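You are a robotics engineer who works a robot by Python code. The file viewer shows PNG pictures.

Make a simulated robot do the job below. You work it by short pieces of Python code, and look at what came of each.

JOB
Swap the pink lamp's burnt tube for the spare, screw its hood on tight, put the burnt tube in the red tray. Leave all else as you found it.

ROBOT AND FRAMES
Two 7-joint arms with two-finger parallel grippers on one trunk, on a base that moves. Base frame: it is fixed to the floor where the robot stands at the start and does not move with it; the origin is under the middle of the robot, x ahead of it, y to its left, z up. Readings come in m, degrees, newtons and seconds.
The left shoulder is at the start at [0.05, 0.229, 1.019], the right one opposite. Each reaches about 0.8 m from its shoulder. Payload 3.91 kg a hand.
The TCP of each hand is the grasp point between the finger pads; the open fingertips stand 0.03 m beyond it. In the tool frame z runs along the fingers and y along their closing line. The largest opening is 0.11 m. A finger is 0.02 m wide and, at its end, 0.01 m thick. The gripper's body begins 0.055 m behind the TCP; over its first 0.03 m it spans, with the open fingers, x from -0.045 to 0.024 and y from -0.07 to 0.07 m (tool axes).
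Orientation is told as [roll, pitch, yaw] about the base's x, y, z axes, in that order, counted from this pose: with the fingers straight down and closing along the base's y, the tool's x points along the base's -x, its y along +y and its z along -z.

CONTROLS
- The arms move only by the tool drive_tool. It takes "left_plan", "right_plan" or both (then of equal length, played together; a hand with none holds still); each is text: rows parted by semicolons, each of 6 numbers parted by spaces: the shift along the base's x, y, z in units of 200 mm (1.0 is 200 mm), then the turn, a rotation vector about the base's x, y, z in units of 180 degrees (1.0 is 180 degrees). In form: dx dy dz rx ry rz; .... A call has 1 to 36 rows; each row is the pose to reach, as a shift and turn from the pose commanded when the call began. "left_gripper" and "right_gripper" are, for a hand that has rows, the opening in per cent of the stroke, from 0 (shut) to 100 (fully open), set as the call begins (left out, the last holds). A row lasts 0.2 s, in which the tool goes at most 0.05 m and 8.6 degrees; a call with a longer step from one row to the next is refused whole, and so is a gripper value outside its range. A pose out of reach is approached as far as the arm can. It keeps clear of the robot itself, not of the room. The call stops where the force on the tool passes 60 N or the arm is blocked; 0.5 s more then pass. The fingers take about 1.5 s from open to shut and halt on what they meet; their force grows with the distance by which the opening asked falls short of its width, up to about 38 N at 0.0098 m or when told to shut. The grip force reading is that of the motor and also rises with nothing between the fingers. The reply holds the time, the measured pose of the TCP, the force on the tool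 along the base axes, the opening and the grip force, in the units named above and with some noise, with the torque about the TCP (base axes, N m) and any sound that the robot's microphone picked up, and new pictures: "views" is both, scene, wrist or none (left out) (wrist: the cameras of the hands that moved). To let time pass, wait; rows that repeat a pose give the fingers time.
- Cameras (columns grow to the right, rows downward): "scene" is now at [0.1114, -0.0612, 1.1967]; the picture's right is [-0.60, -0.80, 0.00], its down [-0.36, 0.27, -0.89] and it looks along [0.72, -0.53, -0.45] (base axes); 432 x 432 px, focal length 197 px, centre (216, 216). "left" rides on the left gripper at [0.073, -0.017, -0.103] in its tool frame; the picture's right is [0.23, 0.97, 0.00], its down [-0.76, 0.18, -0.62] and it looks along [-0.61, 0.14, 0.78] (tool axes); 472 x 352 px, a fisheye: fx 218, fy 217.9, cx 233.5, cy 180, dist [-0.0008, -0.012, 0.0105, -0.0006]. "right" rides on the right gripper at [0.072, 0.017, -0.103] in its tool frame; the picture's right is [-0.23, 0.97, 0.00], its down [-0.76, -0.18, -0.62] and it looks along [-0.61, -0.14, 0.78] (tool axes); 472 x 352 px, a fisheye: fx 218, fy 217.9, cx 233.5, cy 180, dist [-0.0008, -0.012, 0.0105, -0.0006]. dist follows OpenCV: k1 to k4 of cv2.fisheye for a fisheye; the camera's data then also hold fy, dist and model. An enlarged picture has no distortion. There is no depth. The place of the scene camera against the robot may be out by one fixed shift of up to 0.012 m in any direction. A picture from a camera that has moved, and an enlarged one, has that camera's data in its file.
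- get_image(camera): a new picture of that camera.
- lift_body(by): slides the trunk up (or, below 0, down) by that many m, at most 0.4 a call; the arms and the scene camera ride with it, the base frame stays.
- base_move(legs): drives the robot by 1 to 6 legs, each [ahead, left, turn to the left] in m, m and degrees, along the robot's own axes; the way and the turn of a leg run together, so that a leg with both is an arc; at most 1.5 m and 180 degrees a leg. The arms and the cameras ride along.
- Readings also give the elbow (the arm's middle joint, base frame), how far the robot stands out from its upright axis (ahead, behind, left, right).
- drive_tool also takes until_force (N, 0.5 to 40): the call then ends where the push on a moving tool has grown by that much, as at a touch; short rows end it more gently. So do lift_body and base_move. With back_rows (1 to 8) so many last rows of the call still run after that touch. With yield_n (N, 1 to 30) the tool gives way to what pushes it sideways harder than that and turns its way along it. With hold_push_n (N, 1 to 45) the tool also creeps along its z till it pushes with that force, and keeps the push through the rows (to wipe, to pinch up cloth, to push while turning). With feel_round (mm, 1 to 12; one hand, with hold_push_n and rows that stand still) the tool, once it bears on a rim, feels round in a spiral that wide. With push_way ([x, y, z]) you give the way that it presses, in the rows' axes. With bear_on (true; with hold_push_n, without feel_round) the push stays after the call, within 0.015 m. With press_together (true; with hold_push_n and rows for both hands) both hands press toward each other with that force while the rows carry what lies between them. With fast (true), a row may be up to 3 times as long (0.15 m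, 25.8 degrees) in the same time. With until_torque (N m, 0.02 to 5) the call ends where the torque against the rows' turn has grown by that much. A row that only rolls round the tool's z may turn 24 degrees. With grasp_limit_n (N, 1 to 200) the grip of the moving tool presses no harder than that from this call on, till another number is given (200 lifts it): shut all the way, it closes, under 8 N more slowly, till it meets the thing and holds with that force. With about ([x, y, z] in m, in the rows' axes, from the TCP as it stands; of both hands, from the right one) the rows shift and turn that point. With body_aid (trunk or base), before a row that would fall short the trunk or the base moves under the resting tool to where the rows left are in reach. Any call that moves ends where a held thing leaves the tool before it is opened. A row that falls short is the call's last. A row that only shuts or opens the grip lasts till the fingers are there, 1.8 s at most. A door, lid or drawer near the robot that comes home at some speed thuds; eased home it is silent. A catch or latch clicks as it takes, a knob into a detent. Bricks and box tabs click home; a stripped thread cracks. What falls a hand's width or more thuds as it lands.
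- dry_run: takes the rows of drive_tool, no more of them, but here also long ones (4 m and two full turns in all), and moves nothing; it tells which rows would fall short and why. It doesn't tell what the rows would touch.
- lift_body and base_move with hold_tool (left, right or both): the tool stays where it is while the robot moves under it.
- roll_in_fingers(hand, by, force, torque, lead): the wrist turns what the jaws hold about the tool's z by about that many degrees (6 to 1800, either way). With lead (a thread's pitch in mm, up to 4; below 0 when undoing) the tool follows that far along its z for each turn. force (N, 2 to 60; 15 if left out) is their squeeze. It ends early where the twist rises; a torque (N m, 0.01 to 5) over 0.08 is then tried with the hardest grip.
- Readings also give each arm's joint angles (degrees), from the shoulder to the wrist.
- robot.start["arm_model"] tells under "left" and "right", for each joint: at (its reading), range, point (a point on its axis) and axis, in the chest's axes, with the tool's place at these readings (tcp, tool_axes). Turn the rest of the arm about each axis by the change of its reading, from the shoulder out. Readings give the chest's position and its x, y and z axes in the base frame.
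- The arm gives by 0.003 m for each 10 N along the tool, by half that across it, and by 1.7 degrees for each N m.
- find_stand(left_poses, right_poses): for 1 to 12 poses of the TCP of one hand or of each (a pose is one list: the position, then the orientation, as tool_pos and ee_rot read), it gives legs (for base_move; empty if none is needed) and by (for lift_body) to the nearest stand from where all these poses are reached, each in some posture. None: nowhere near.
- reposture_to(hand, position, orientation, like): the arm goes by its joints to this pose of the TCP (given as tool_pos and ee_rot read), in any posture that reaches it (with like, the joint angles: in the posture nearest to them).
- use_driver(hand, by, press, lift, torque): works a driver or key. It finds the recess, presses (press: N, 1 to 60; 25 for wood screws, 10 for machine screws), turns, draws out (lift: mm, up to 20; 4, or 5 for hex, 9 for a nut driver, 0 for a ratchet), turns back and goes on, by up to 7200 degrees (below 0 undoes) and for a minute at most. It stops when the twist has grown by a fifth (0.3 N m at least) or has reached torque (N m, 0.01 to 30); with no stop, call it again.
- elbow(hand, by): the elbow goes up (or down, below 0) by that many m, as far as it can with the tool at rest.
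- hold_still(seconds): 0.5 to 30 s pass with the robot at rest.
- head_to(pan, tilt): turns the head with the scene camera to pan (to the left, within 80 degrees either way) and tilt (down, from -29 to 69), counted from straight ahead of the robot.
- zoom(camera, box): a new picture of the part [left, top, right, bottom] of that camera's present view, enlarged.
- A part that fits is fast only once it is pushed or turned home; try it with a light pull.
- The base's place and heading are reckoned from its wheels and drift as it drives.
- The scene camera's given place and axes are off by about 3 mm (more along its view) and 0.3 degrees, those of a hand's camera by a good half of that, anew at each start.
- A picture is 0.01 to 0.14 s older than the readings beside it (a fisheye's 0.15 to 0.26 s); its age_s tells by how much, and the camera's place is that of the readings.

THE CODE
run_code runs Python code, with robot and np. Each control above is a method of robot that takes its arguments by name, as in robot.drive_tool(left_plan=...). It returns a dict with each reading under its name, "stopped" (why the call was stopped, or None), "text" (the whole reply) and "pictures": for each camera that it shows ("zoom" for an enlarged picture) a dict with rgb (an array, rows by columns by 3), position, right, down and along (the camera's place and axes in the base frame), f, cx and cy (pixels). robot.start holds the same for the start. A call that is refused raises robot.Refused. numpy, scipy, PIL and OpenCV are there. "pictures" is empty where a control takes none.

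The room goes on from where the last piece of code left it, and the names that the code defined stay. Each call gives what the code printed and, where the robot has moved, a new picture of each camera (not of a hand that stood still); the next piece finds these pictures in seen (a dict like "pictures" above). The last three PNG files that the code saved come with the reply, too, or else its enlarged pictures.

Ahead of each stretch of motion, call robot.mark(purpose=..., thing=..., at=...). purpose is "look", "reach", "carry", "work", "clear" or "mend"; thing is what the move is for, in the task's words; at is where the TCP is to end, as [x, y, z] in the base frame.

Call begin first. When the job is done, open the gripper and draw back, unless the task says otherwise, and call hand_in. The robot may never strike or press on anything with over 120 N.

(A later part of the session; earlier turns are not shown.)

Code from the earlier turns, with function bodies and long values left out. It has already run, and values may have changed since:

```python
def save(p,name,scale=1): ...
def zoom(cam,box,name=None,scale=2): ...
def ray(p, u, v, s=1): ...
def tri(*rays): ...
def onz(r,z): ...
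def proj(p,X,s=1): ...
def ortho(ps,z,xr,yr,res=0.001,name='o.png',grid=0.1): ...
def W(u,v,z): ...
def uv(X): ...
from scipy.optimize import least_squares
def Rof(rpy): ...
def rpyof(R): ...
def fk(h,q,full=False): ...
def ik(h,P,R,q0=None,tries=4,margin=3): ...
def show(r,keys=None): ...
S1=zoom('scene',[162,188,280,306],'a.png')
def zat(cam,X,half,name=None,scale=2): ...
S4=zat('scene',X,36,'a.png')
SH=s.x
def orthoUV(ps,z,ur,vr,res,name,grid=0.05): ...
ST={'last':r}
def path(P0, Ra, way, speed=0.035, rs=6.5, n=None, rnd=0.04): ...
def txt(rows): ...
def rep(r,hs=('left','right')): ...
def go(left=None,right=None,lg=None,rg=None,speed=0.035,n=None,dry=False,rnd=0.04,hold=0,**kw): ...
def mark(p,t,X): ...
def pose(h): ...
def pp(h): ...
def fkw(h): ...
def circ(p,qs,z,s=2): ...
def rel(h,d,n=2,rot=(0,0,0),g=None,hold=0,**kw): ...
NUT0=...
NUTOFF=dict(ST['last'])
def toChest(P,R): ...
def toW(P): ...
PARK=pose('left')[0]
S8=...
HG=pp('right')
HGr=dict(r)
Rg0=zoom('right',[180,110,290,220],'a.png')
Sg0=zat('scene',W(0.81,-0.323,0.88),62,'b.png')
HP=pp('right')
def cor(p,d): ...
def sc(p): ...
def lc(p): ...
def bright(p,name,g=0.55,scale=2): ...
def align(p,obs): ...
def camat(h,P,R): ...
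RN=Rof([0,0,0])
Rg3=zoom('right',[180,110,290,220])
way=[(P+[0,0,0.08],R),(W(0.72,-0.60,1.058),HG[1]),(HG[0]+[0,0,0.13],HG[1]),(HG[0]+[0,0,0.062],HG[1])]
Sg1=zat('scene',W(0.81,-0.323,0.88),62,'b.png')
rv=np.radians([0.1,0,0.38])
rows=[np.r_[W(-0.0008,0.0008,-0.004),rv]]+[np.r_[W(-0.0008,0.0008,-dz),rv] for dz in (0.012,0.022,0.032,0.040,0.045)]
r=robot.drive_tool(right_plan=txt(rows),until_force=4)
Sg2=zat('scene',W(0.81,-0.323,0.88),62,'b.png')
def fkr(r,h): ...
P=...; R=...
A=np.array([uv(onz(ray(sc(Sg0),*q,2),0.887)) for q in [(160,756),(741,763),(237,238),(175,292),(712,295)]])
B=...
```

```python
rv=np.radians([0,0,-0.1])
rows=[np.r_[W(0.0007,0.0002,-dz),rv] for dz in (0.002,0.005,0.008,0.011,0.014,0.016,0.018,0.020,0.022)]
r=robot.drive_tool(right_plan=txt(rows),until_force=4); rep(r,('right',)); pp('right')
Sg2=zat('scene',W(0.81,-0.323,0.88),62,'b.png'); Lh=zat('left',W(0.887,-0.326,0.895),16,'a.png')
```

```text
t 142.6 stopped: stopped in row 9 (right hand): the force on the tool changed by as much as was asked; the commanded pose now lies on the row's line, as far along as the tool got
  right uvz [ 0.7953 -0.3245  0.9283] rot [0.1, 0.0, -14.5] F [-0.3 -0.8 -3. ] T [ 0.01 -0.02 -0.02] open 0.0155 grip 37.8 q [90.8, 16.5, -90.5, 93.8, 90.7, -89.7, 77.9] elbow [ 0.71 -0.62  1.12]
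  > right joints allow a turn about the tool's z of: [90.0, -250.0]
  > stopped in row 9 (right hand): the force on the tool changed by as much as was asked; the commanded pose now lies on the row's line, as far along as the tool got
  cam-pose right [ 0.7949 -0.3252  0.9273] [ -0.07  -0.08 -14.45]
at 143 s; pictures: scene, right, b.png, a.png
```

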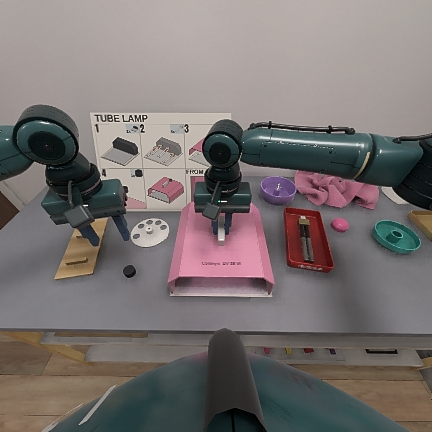

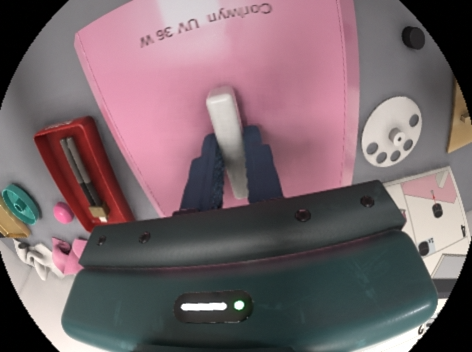

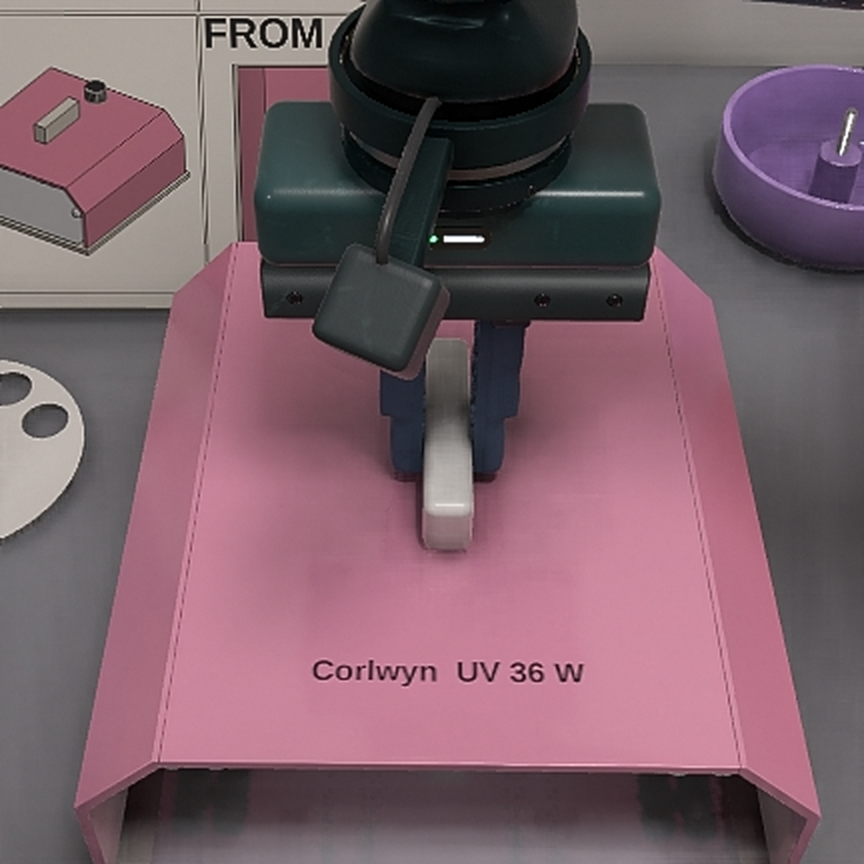

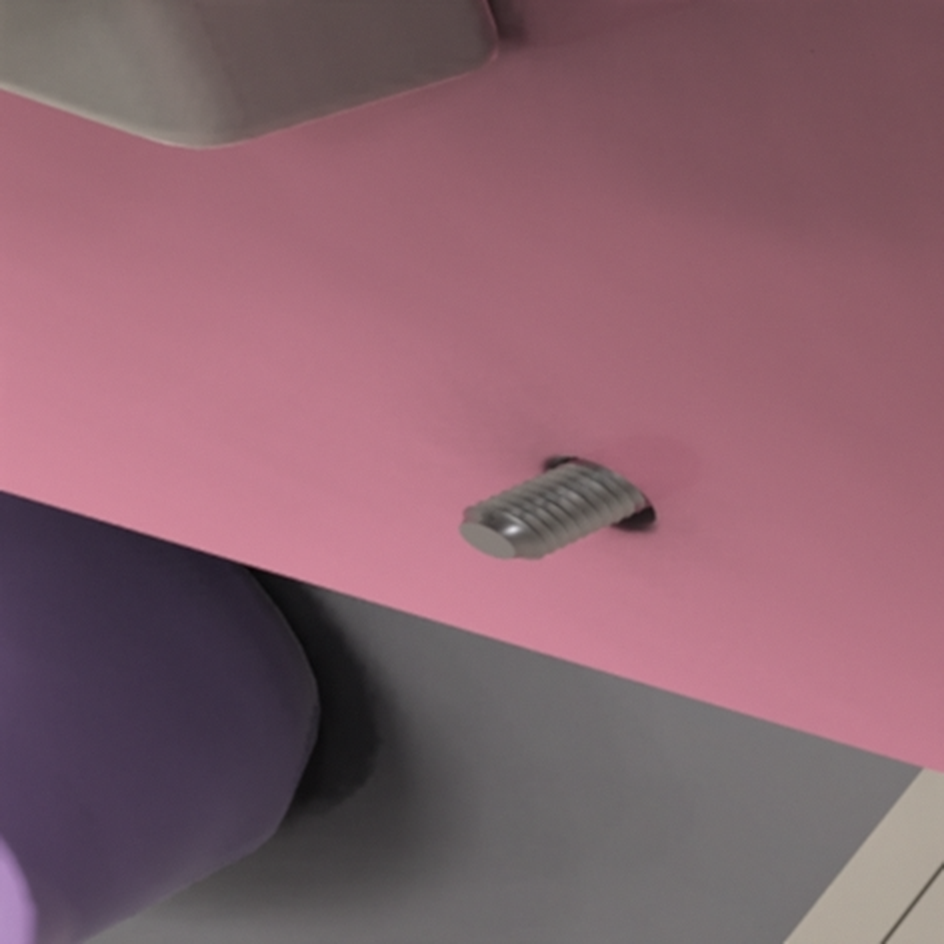

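```python
rw=W(0.82,-0.59,0.98)
mark('clear',"the hood",rw)
r=rel('right',(0,0,0),n=1,g=40)
P,R=pose('right')
mark('reach',"the hood's nut",PARK)
NP=W(0.7393,-0.0922,0.8335)
r=go(right=[(P+[0,0,0.07],R),(rw,R)],left=[(NP+[0,0,0.04],RN),(NP,RN)],lg=40,rnd=0.025,speed=0.032); pp('left')
Ln=zoom('left',[184,98,284,198],'a.png'); Sh=zat('scene',W(0.83,-0.323,0.91),40,'b.png'); Rs=zat('right',W(0.887,-0.326,0.895),16,'c.png')
```

```text
t 143.5 stopped: None
  right uvz [ 0.7953 -0.3245  0.9283] rot [0.1, 0.0, -14.5] F [-0.4 -0.2  0.1] T [ 0.01 -0.03 -0.03] open 0.0437 grip 0.0 q [90.8, 16.5, -90.5, 93.7, 90.7, -89.7, 77.9] elbow [ 0.71 -0.61  1.12]
  > left_mean force: [-0.05, -0.03, 0.13]
  > right_mean force: [-0.03, 0.03, -0.5]
  > right joints allow a turn about the tool's z of: [90.0, -250.0]
t 146.5 stopped: None
  left uvz [ 0.74   -0.0944  0.8326] rot [0.1, -0.3, 0.1] F [0.4 0.3 0. ] T [0.   0.   0.02] open 0.0437 grip 0.0 q [68.0, 56.2, -82.7, 118.5, 73.8, -85.9, 75.8] elbow [0.58 0.16 1.05]
  right uvz [ 0.822  -0.5897  0.9821] rot [0.1, 0.0, -14.5] F [-0.8 -0.2 -0.7] T [-0.01 -0.01  0.01] open 0.0437 grip 0.0 q [93.7, 55.7, -85.2, 100.9, 93.5, -97.3, 46.2] elbow [ 0.6  -0.79  1.13]
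  > left joints allow a turn about the tool's z of: [250.0, -100.0]
  > right joints allow a turn about the tool's z of: [120.0, -210.0]
  cam-pose left [ 0.7399 -0.0929  0.8334] [ 0.04 -0.19  0.12]
at 147 s; pictures: scene, right, left, a.png, b.png, c.png
```

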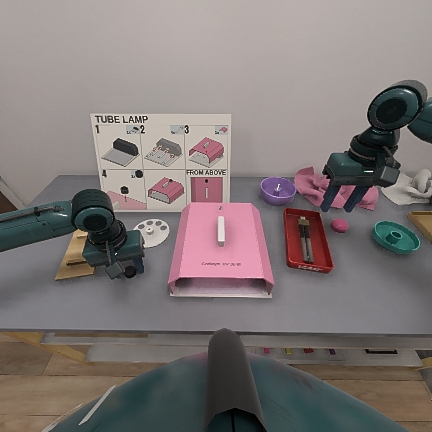

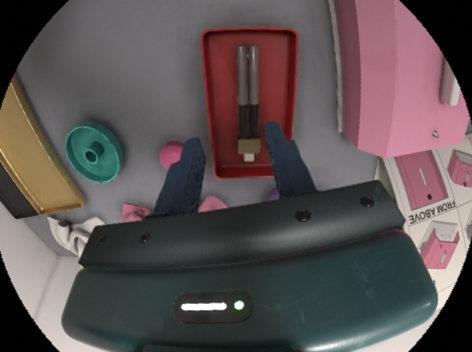

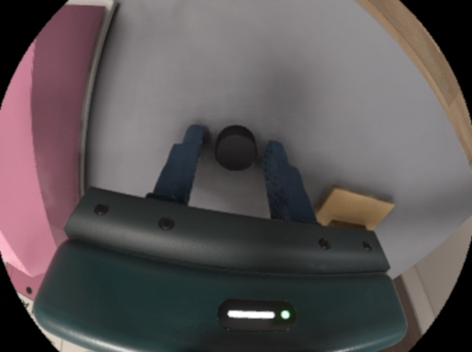

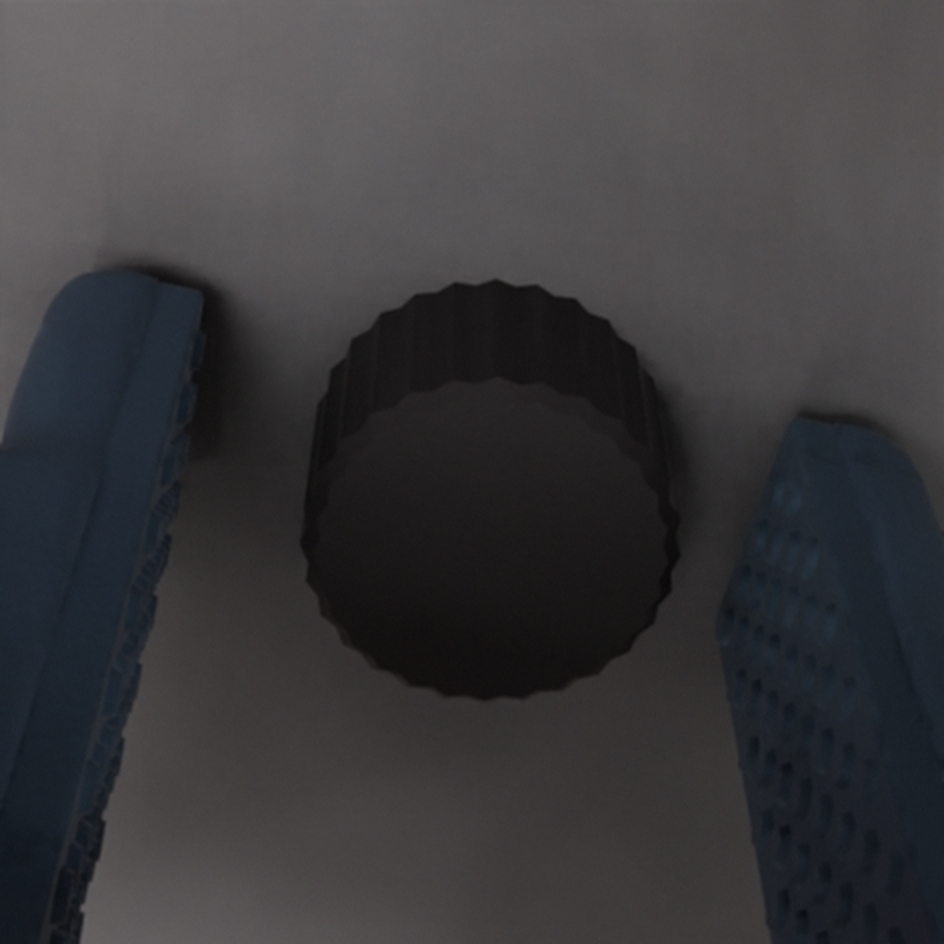

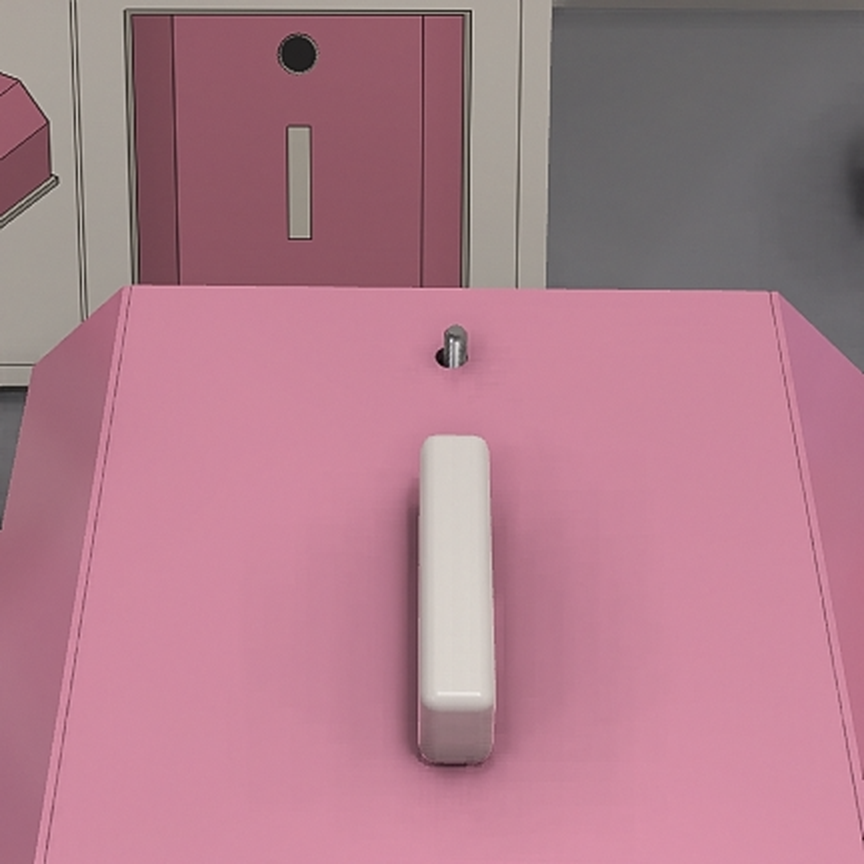

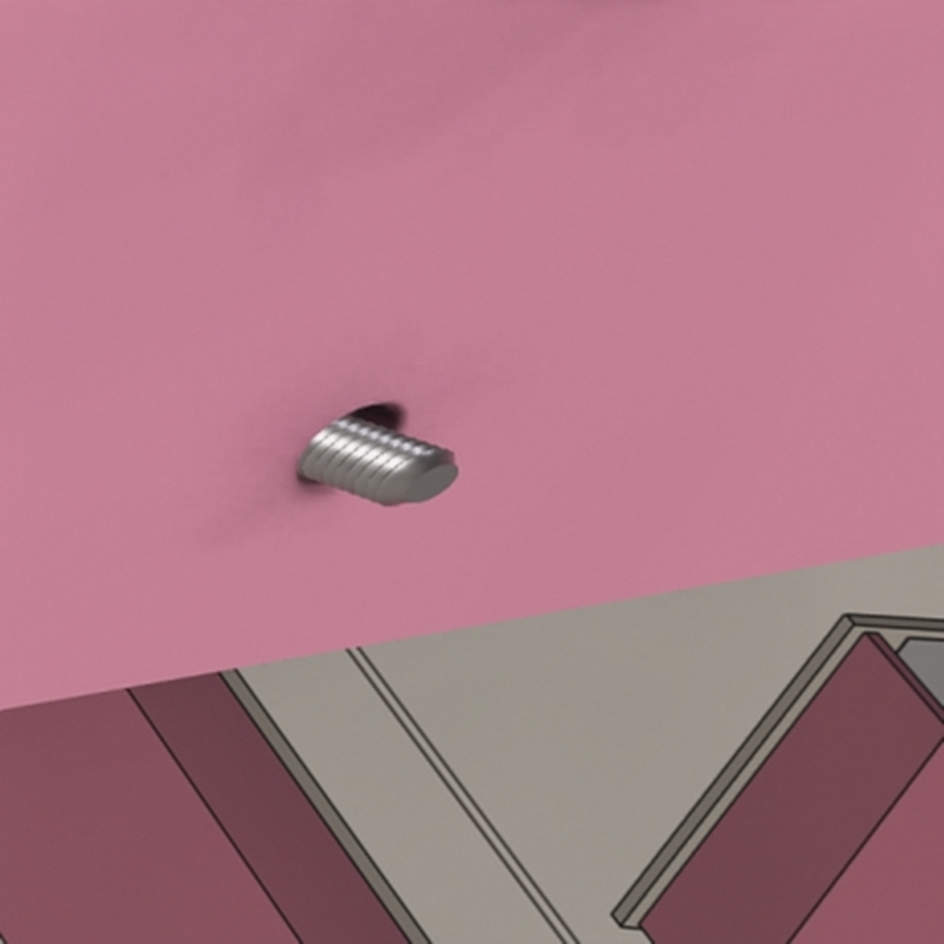

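```python
r=rel('left',(-0.0002,0.001,0),n=1,g=0)
if r['left_grip_force']<20: r=rel('left',(0,0,0),n=1,g=0)
P,R=pp('left')
Ln1=zoom('left',[184,98,284,198])
stud=W(0.8868,-0.3258,0.9395)
mark('carry',"the hood's nut",W(0.8868,-0.3258,0.929))
r=go(left=[(P+W(0.01,0,0.135),RN),(stud+[0,0,0.035],RN),(stud,RN)],rnd=0.03,speed=0.032); pp('left')
P,R=fkr(r,'left'); print('fk',uv(P),rpyof(R).round(2)); P,R=fkr(NUTOFF,'left'); print('fk off',uv(P),rpyof(R).round(2)); P,R=fkr(NUT0,'left'); print('fk 0',uv(P))
Ln2=zoom('left',[184,98,284,198],'a.png'); Sn=zat('scene',W(0.887,-0.323,0.90),18,'b.png'); Rn=zat('right',W(0.887,-0.326,0.895),16,'c.png')
```

```text
t 147.3 stopped: None
  left uvz [ 0.739  -0.093   0.8344] rot [0.1, -0.3, 0.1] F [ 0.4 -0.5  0.3] T [ 0.   -0.01  0.07] open 0.0265 grip 37.6 q [67.9, 56.4, -82.7, 118.6, 73.8, -85.9, 75.8] elbow [0.58 0.16 1.05]
  > left joints allow a turn about the tool's z of: [250.0, -100.0]
  cam-pose left [ 0.7394 -0.0931  0.8346] [ 0.06 -0.18  0.11]
t 150.9 stopped: None
  left uvz [ 0.8862 -0.3255  0.9375] rot [0.0, 0.3, 0.1] F [-0.  -0.2  0.1] T [-0.02  0.01  0.01] open 0.0265 grip 37.5 q [85.9, 4.8, -80.9, 64.7, 82.7, -96.2, 73.0] elbow [ 0.72 -0.08  1.1 ]
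  > left joints allow a turn about the tool's z of: [240.0, -100.0]
  cam-pose left [ 0.8865 -0.3238  0.9385] [-0.01  0.14  0.14]
fk [ 0.886  -0.3247  0.9377] [0.01 0.18 0.08]
fk off [ 0.8863 -0.3263  0.9323] [ 0.4  -0.63 76.07]
fk 0 [ 0.8863 -0.3263  0.923 ]
at 151 s; pictures: scene, left, a.png, b.png, c.png
```

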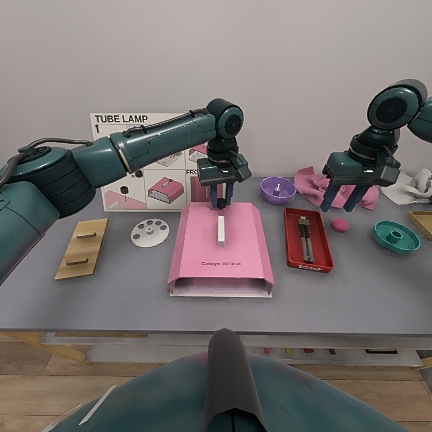

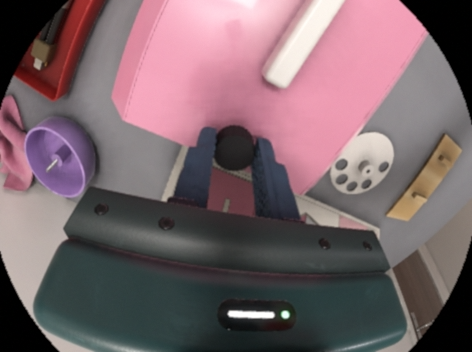

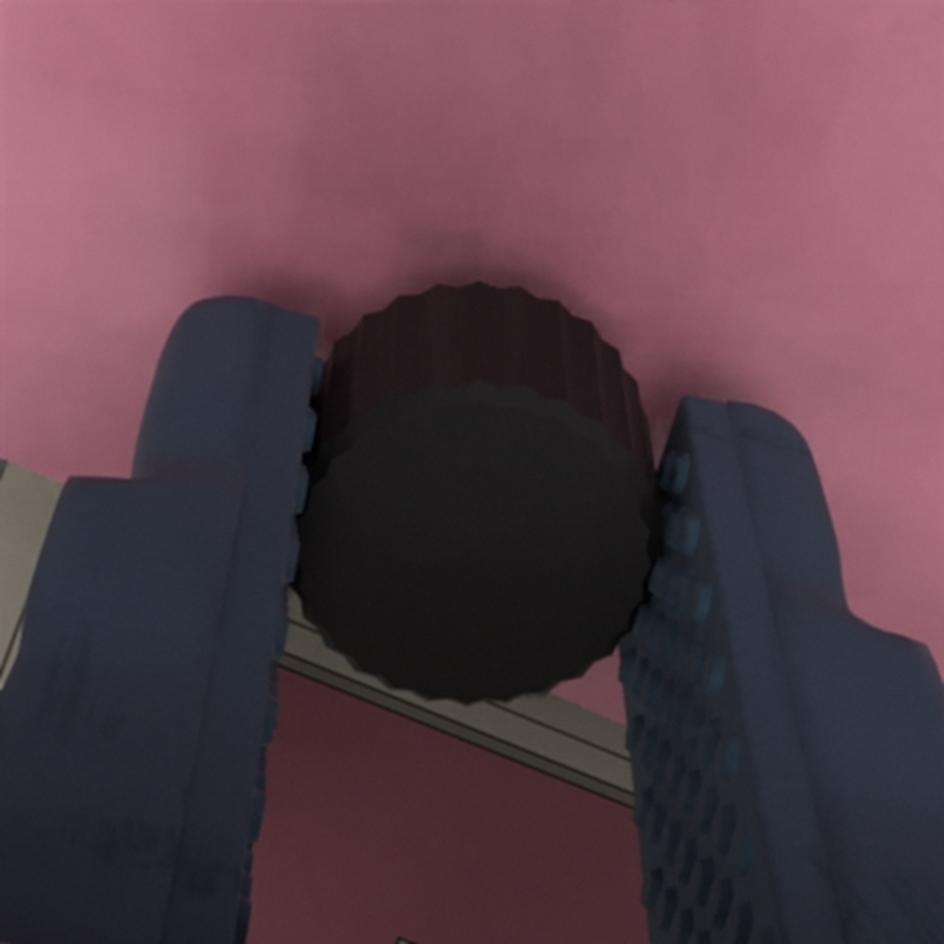

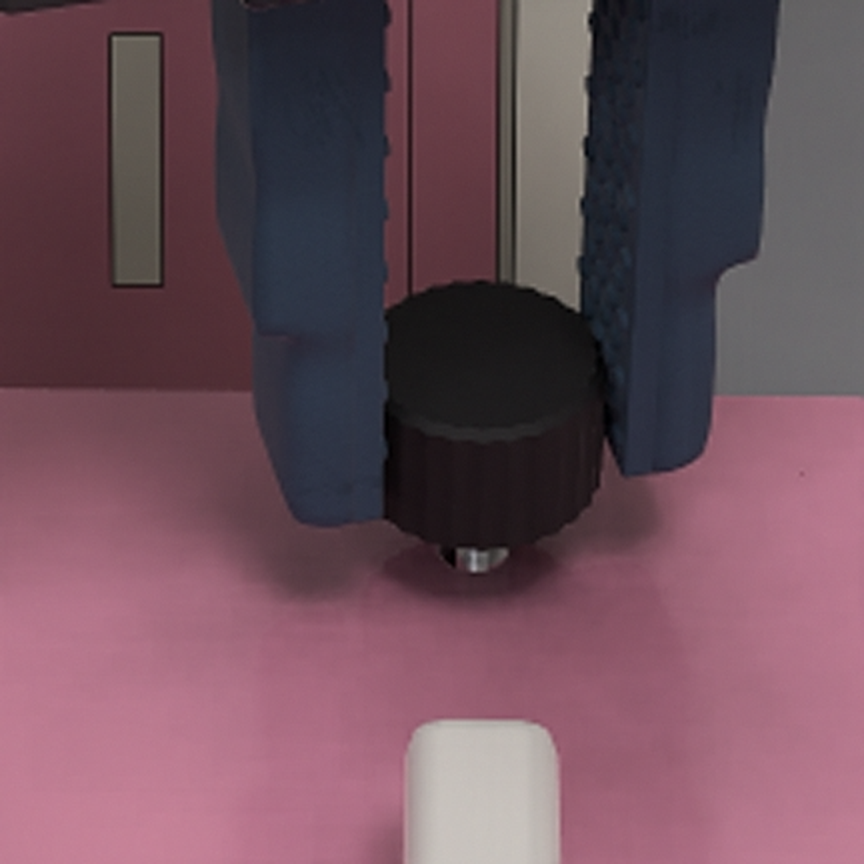

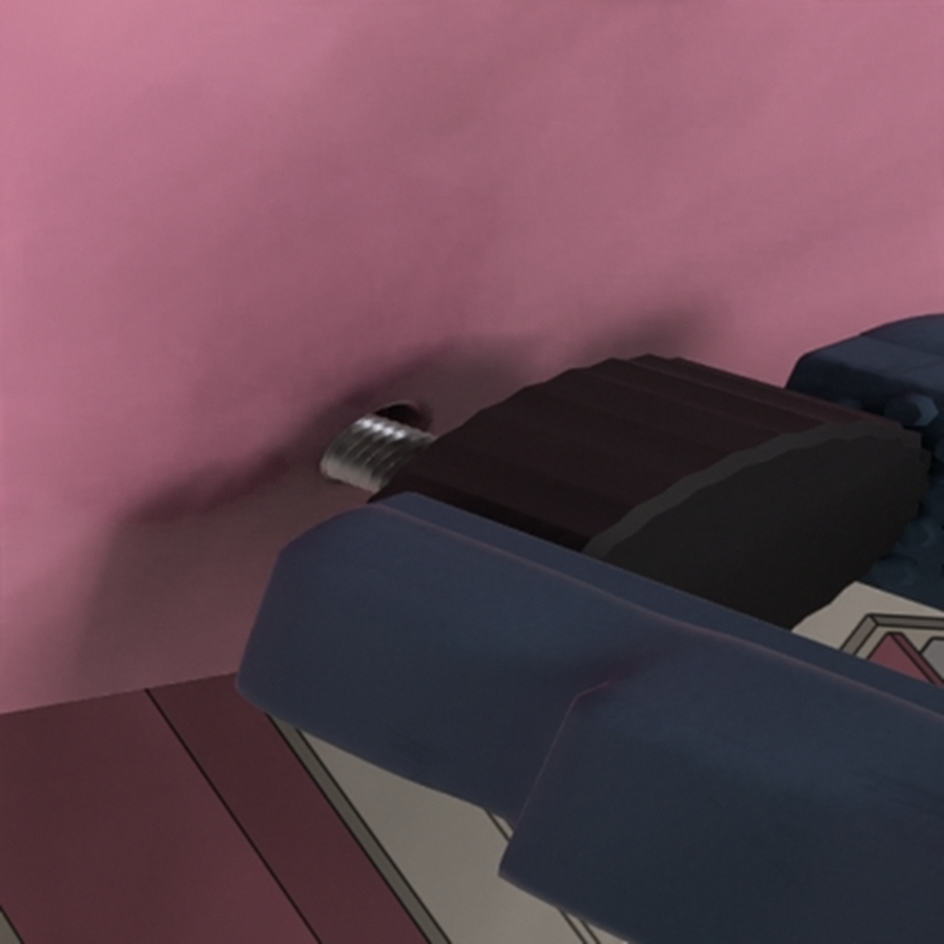

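```python
st,e=tri(ray(Rs,432,483,2),ray(sc(Sh),456,328,2)); print('stud top',uv(st),e)
hc,e=tri(ray(Rs,351,444,2),ray(sc(Sh),451.5,357,2)); print('hole',uv(hc),e)
Rn2=align(Rn,[(hc,(373,444))]); Sn2=align(sc(Sn),[(hc,(475,549))])
ob=[(Sn2,q) for q in [(485,281),(606,360),(485,441),(390,315),(388,408),(575,415),(570,302)]]+[(Rn2,q) for q in [(584,548),(655,495),(740,452),(820,426),(900,422),(930,470),(860,580),(800,622)]]
s=least_squares(lambda c:[np.hypot(*(uv(onz(ray(p,*q,2),c[2]))[:2]-c[:2]))-c[3] for p,q in ob],[0.886,-0.325,0.918,0.014]); print(s.x,s.fun.round(4))
print('offset to stud',uv(st)[:2]-s.x[:2])
```

```text
stud top [ 0.8854 -0.3258  0.8973] [0.00088064506629332, 0.0008806450662934865]
hole [ 0.8849 -0.3247  0.888 ] [0.0005170592592718868, 0.0005170592592718459]
[ 0.8844 -0.3254  0.9179  0.0137] [-0.0002 -0.0001  0.0005 -0.0006  0.0003  0.0002  0.0001  0.0002  0.0001 -0.0003 -0.0004 -0.0002 -0.0004  0.0006  0.0003]
offset to stud [ 0.0009 -0.0004]
at 151 s; pictures: none, as the robot has not moved
```

```python
rv=np.radians([0,-0.15,0])
rows=[np.r_[W(0.0007,-0.0007,-dz),rv] for dz in (0.001,0.003,0.005,0.007,0.009,0.011,0.013,0.015)]
r=robot.drive_tool(left_plan=txt(rows),until_force=3); rep(r,('left',)); pp('left'); print('fk',uv(fkr(r,'left')[0]))
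Ln2=zoom('left',[184,98,284,198],'a.png'); Sn=zat('scene',W(0.887,-0.323,0.90),18,'b.png'); Rn=zat('right',W(0.887,-0.326,0.895),16,'c.png')
```

```text
t 152.7 stopped: stopped in row 6 (left hand): the force on the tool changed by as much as was asked; the commanded pose now lies on the row's line, as far along as the tool got
  left uvz [ 0.8869 -0.3256  0.9303] rot [0.0, 0.3, 0.1] F [-0.6 -0.2  0.7] T [ 0.04 -0.01 -0.02] open 0.0265 grip 37.6 q [85.1, 4.6, -81.1, 64.5, 82.1, -95.6, 73.0] elbow [ 0.72 -0.08  1.1 ]
  > left joints allow a turn about the tool's z of: [240.0, -100.0]
  > stopped in row 6 (left hand): the force on the tool changed by as much as was asked; the commanded pose now lies on the row's line, as far along as the tool got
  cam-pose left [ 0.8871 -0.3248  0.9298] [0.11 0.19 0.15]
fk [ 0.8859 -0.3261  0.93  ]
at 153 s; pictures: scene, left, a.png, b.png, c.png
```

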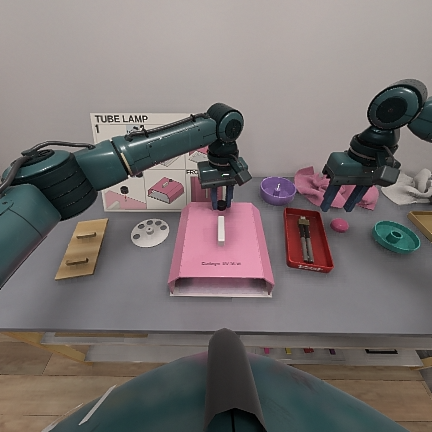

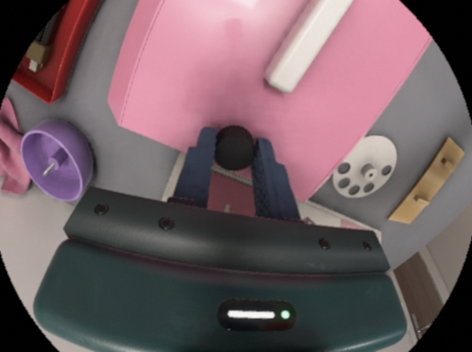

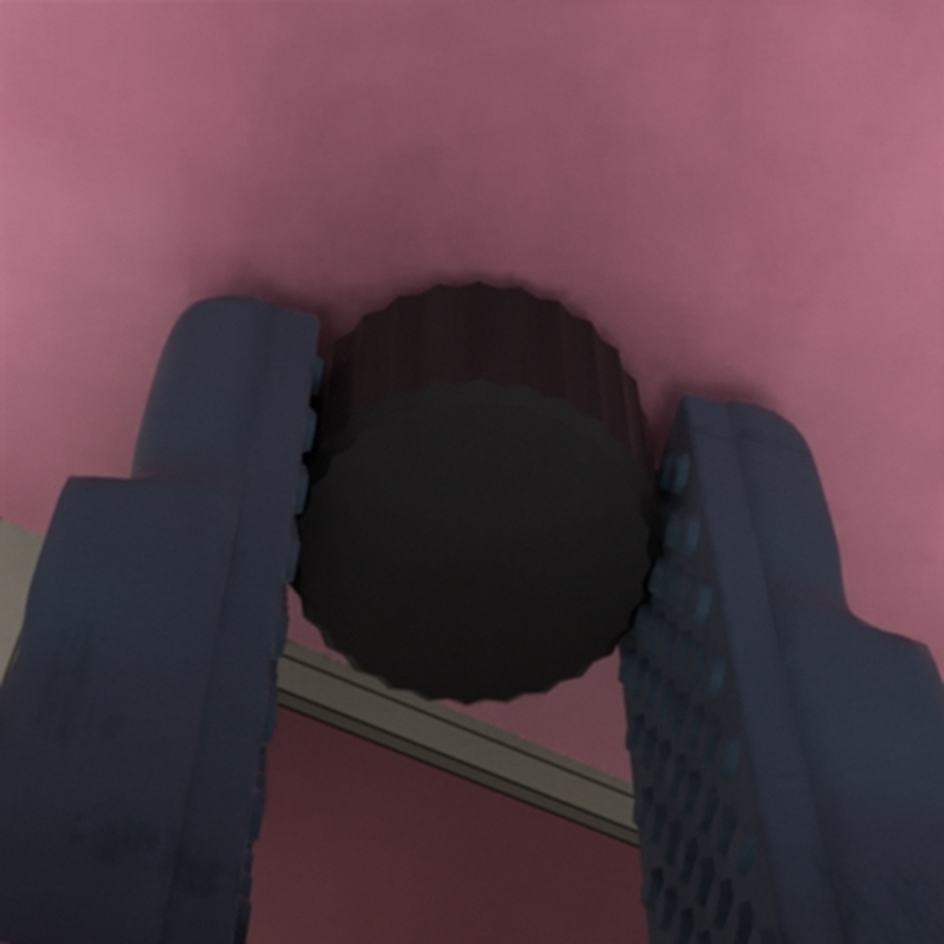

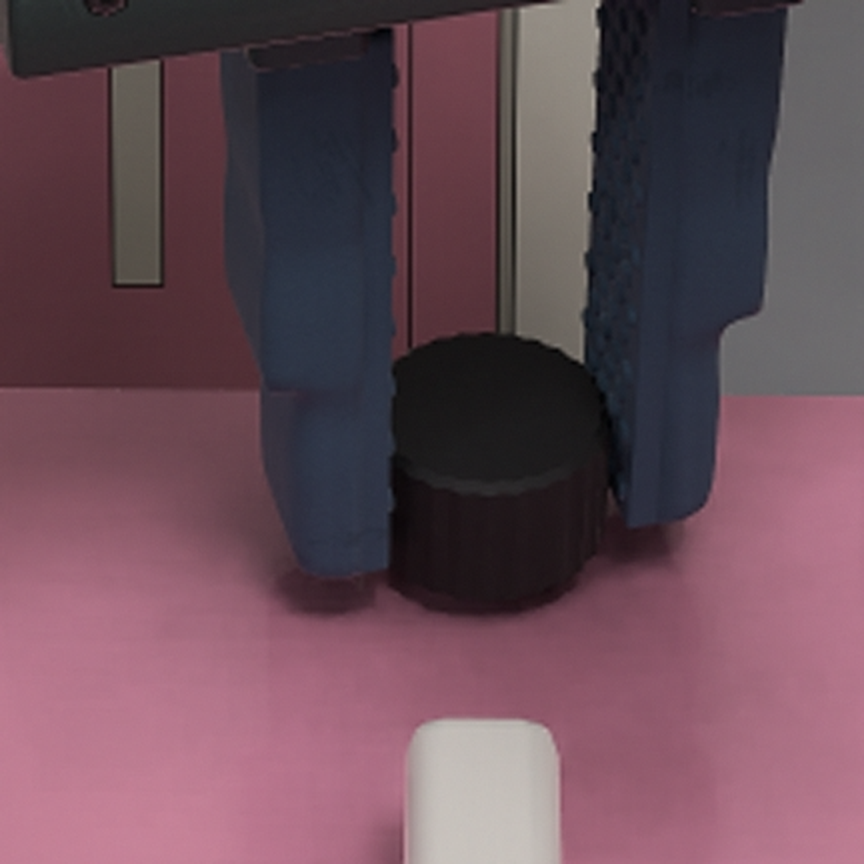

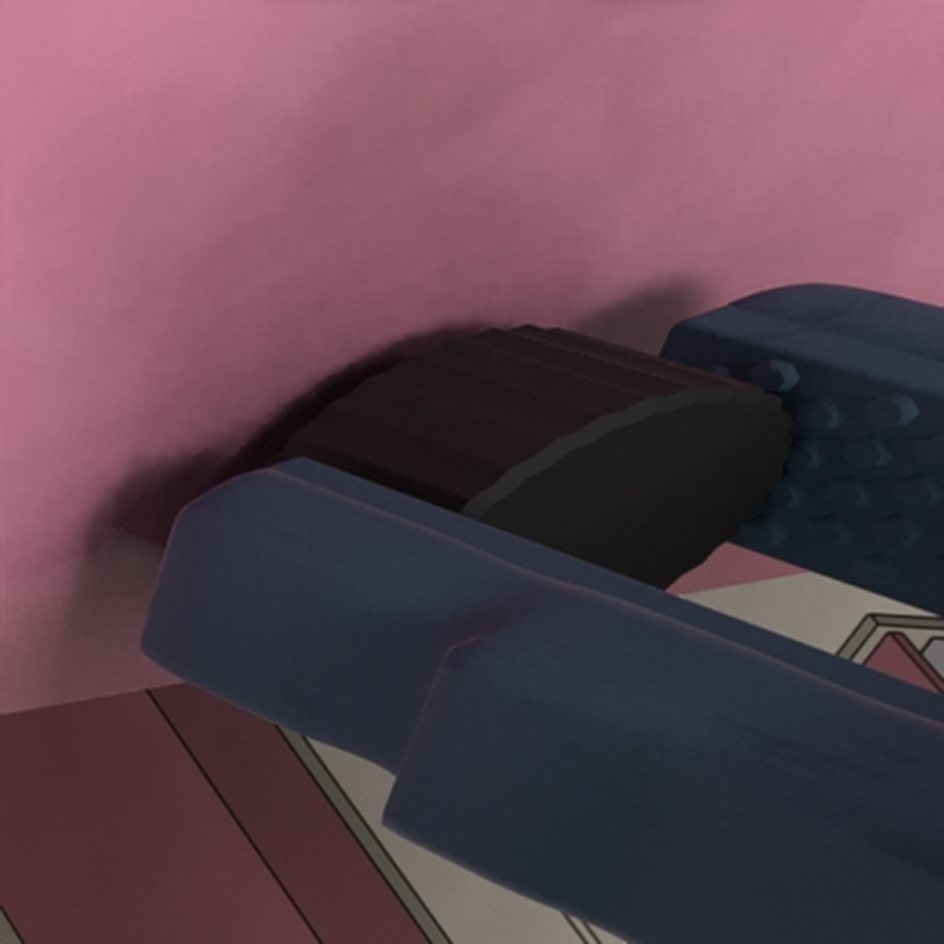

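```python
mark('work',"the hood's nut",W(0.8865,-0.3258,0.925))
r=robot.roll_in_fingers(hand='left',by=1800,force=20,torque=0.45,lead=1.0); rep(r,('left',)); pp('left'); print('fk',uv(fkr(r,'left')[0]))
Ln2=zoom('left',[184,98,284,198],'a.png'); Sn=zat('scene',W(0.887,-0.323,0.90),18,'b.png'); Rn=zat('right',W(0.887,-0.326,0.895),16,'c.png')
```

```text
t 215.3 stopped: it turns too hard, or the strokes slip, at about 0.42 N m
  left uvz [ 0.8867 -0.3256  0.9249] rot [0.0, 0.0, -133.0] F [ 0.6 -0.3  0.1] T [ 0.   -0.02 -0.04] open 0.0413 grip 0.1 q [70.0, -1.2, -55.1, 64.6, 54.7, -110.2, -66.3] elbow [ 0.7  -0.11  1.02]
  > left_mean force: [0.34, 0.09, 0.01]
  > right_mean force: [-0.25, -0.16, -0.31]
  > fingers rolled: 1442.0
  > strokes: 11
  cam-pose left [ 0.8862 -0.3255  0.9237] [   0.13    0.07 -133.03]
fk [ 0.8851 -0.3249  0.9234]
at 215 s; pictures: scene, left, a.png, b.png, c.png
```

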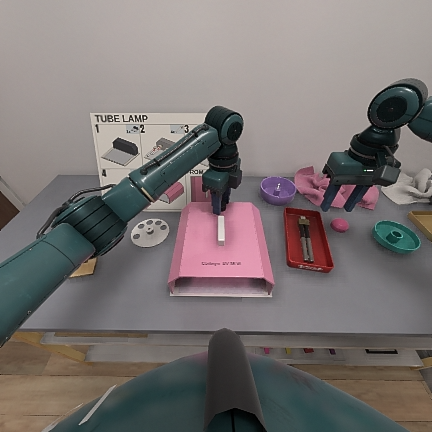

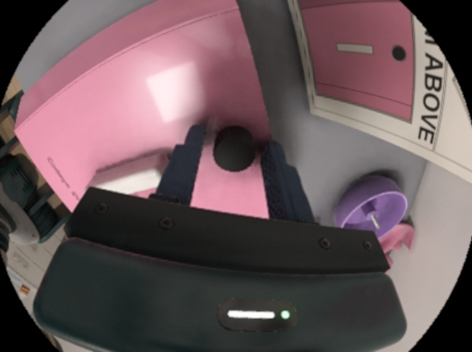

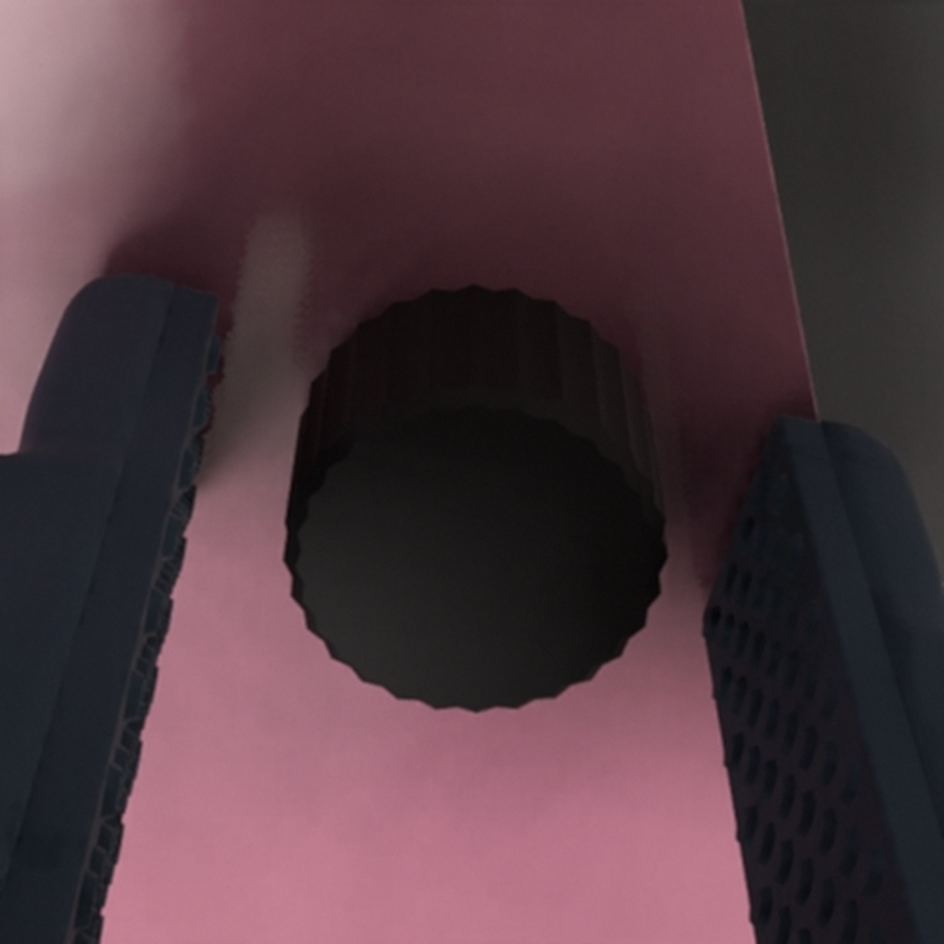

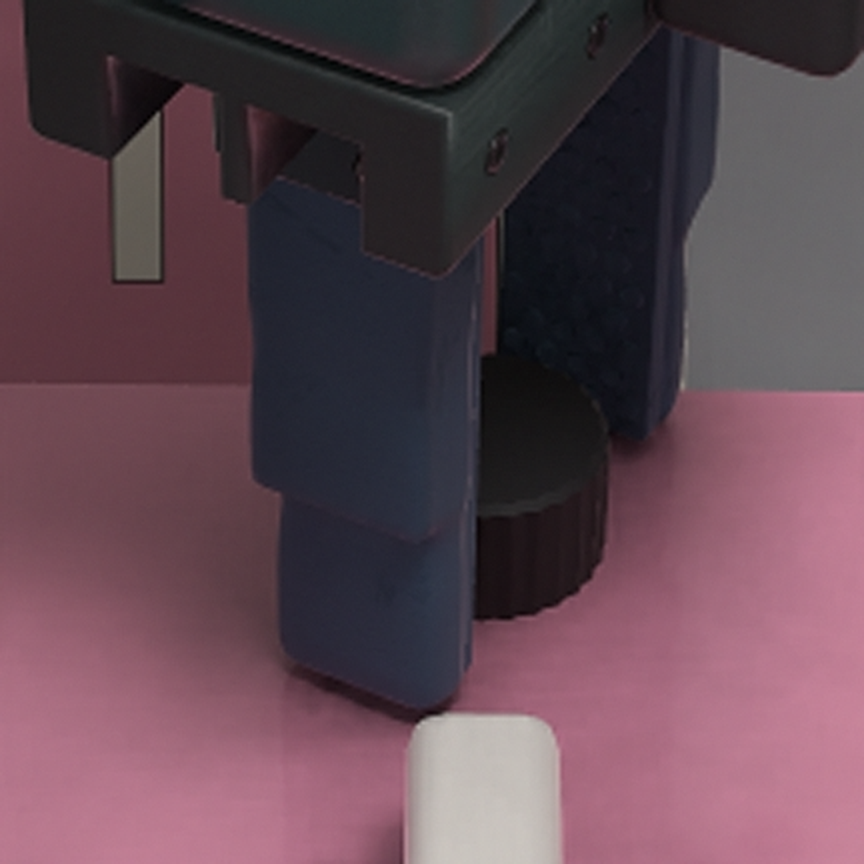

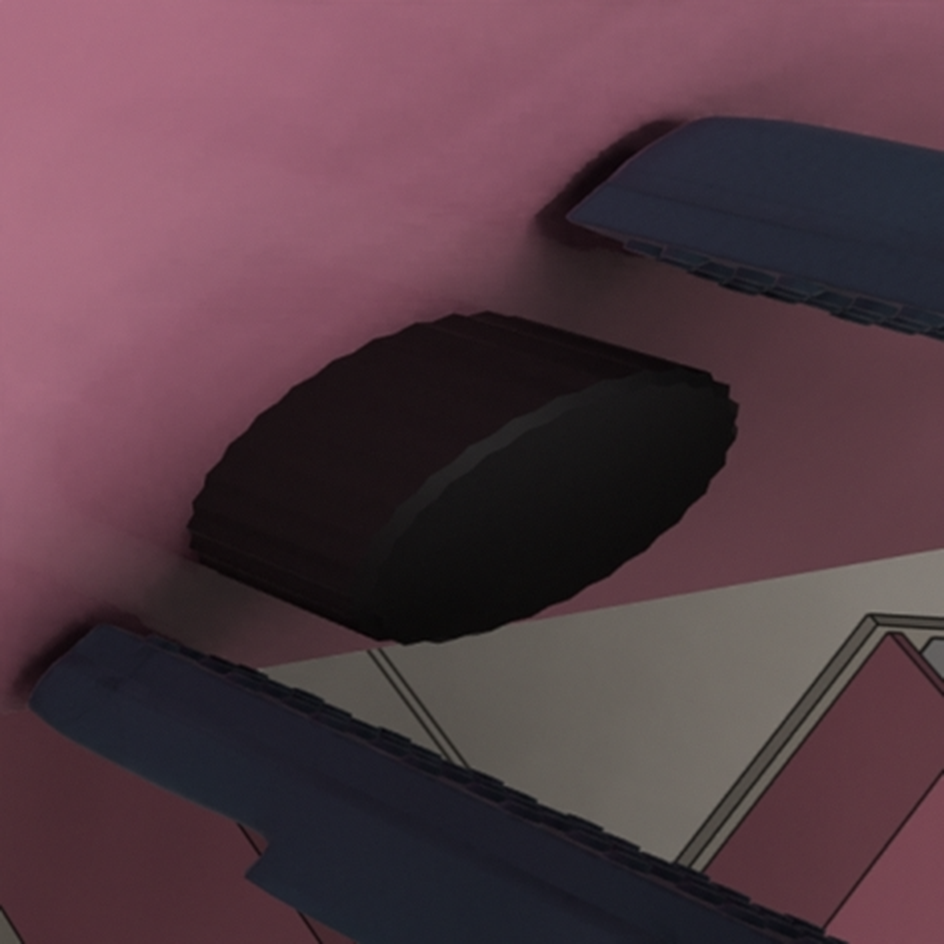

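```python
P,R=pose('left'); end=W(0.78,-0.10,1.0)
way=[(P+[0,0,0.07],R),(end,Rof([0,0,-75]))]
go(left=way,dry=True,rnd=0.025)
mark('clear',"the hood's nut",end)
r=go(left=way,rnd=0.025)
Sf=zat('scene',W(0.86,-0.335,0.885),36); save(np.hstack([S4['rgb'],Sf['rgb']]),'a.png',1.8)
Sf1=zoom('scene',[162,188,280,306]); save(np.hstack([S1['rgb'],Sf1['rgb']]),'b.png',1.8)
ps2=[cor(zoom('scene',b),uv(SH)) for b in ([0,170,170,340],[130,170,300,340],[262,170,432,340])]
orthoUV(ps2,0.79,(0.55,1.2),(-1.05,0.45),0.0011,'o.png',0.1)
```

```text
every row is in reach
t 218.4 stopped: None
  left uvz [ 0.779  -0.099   1.0014] rot [0.2, -0.2, -75.0] F [-0.9 -0.4 -0.4] T [-0.05 -0.02  0.02] open 0.0413 grip 0.1 q [88.5, 50.6, -74.2, 110.4, 94.1, -104.0, -1.0] elbow [0.62 0.14 1.12]
  > left joints allow a turn about the tool's z of: [170.0, -170.0]
at 218 s; pictures: scene, left, a.png, b.png, o.png
```

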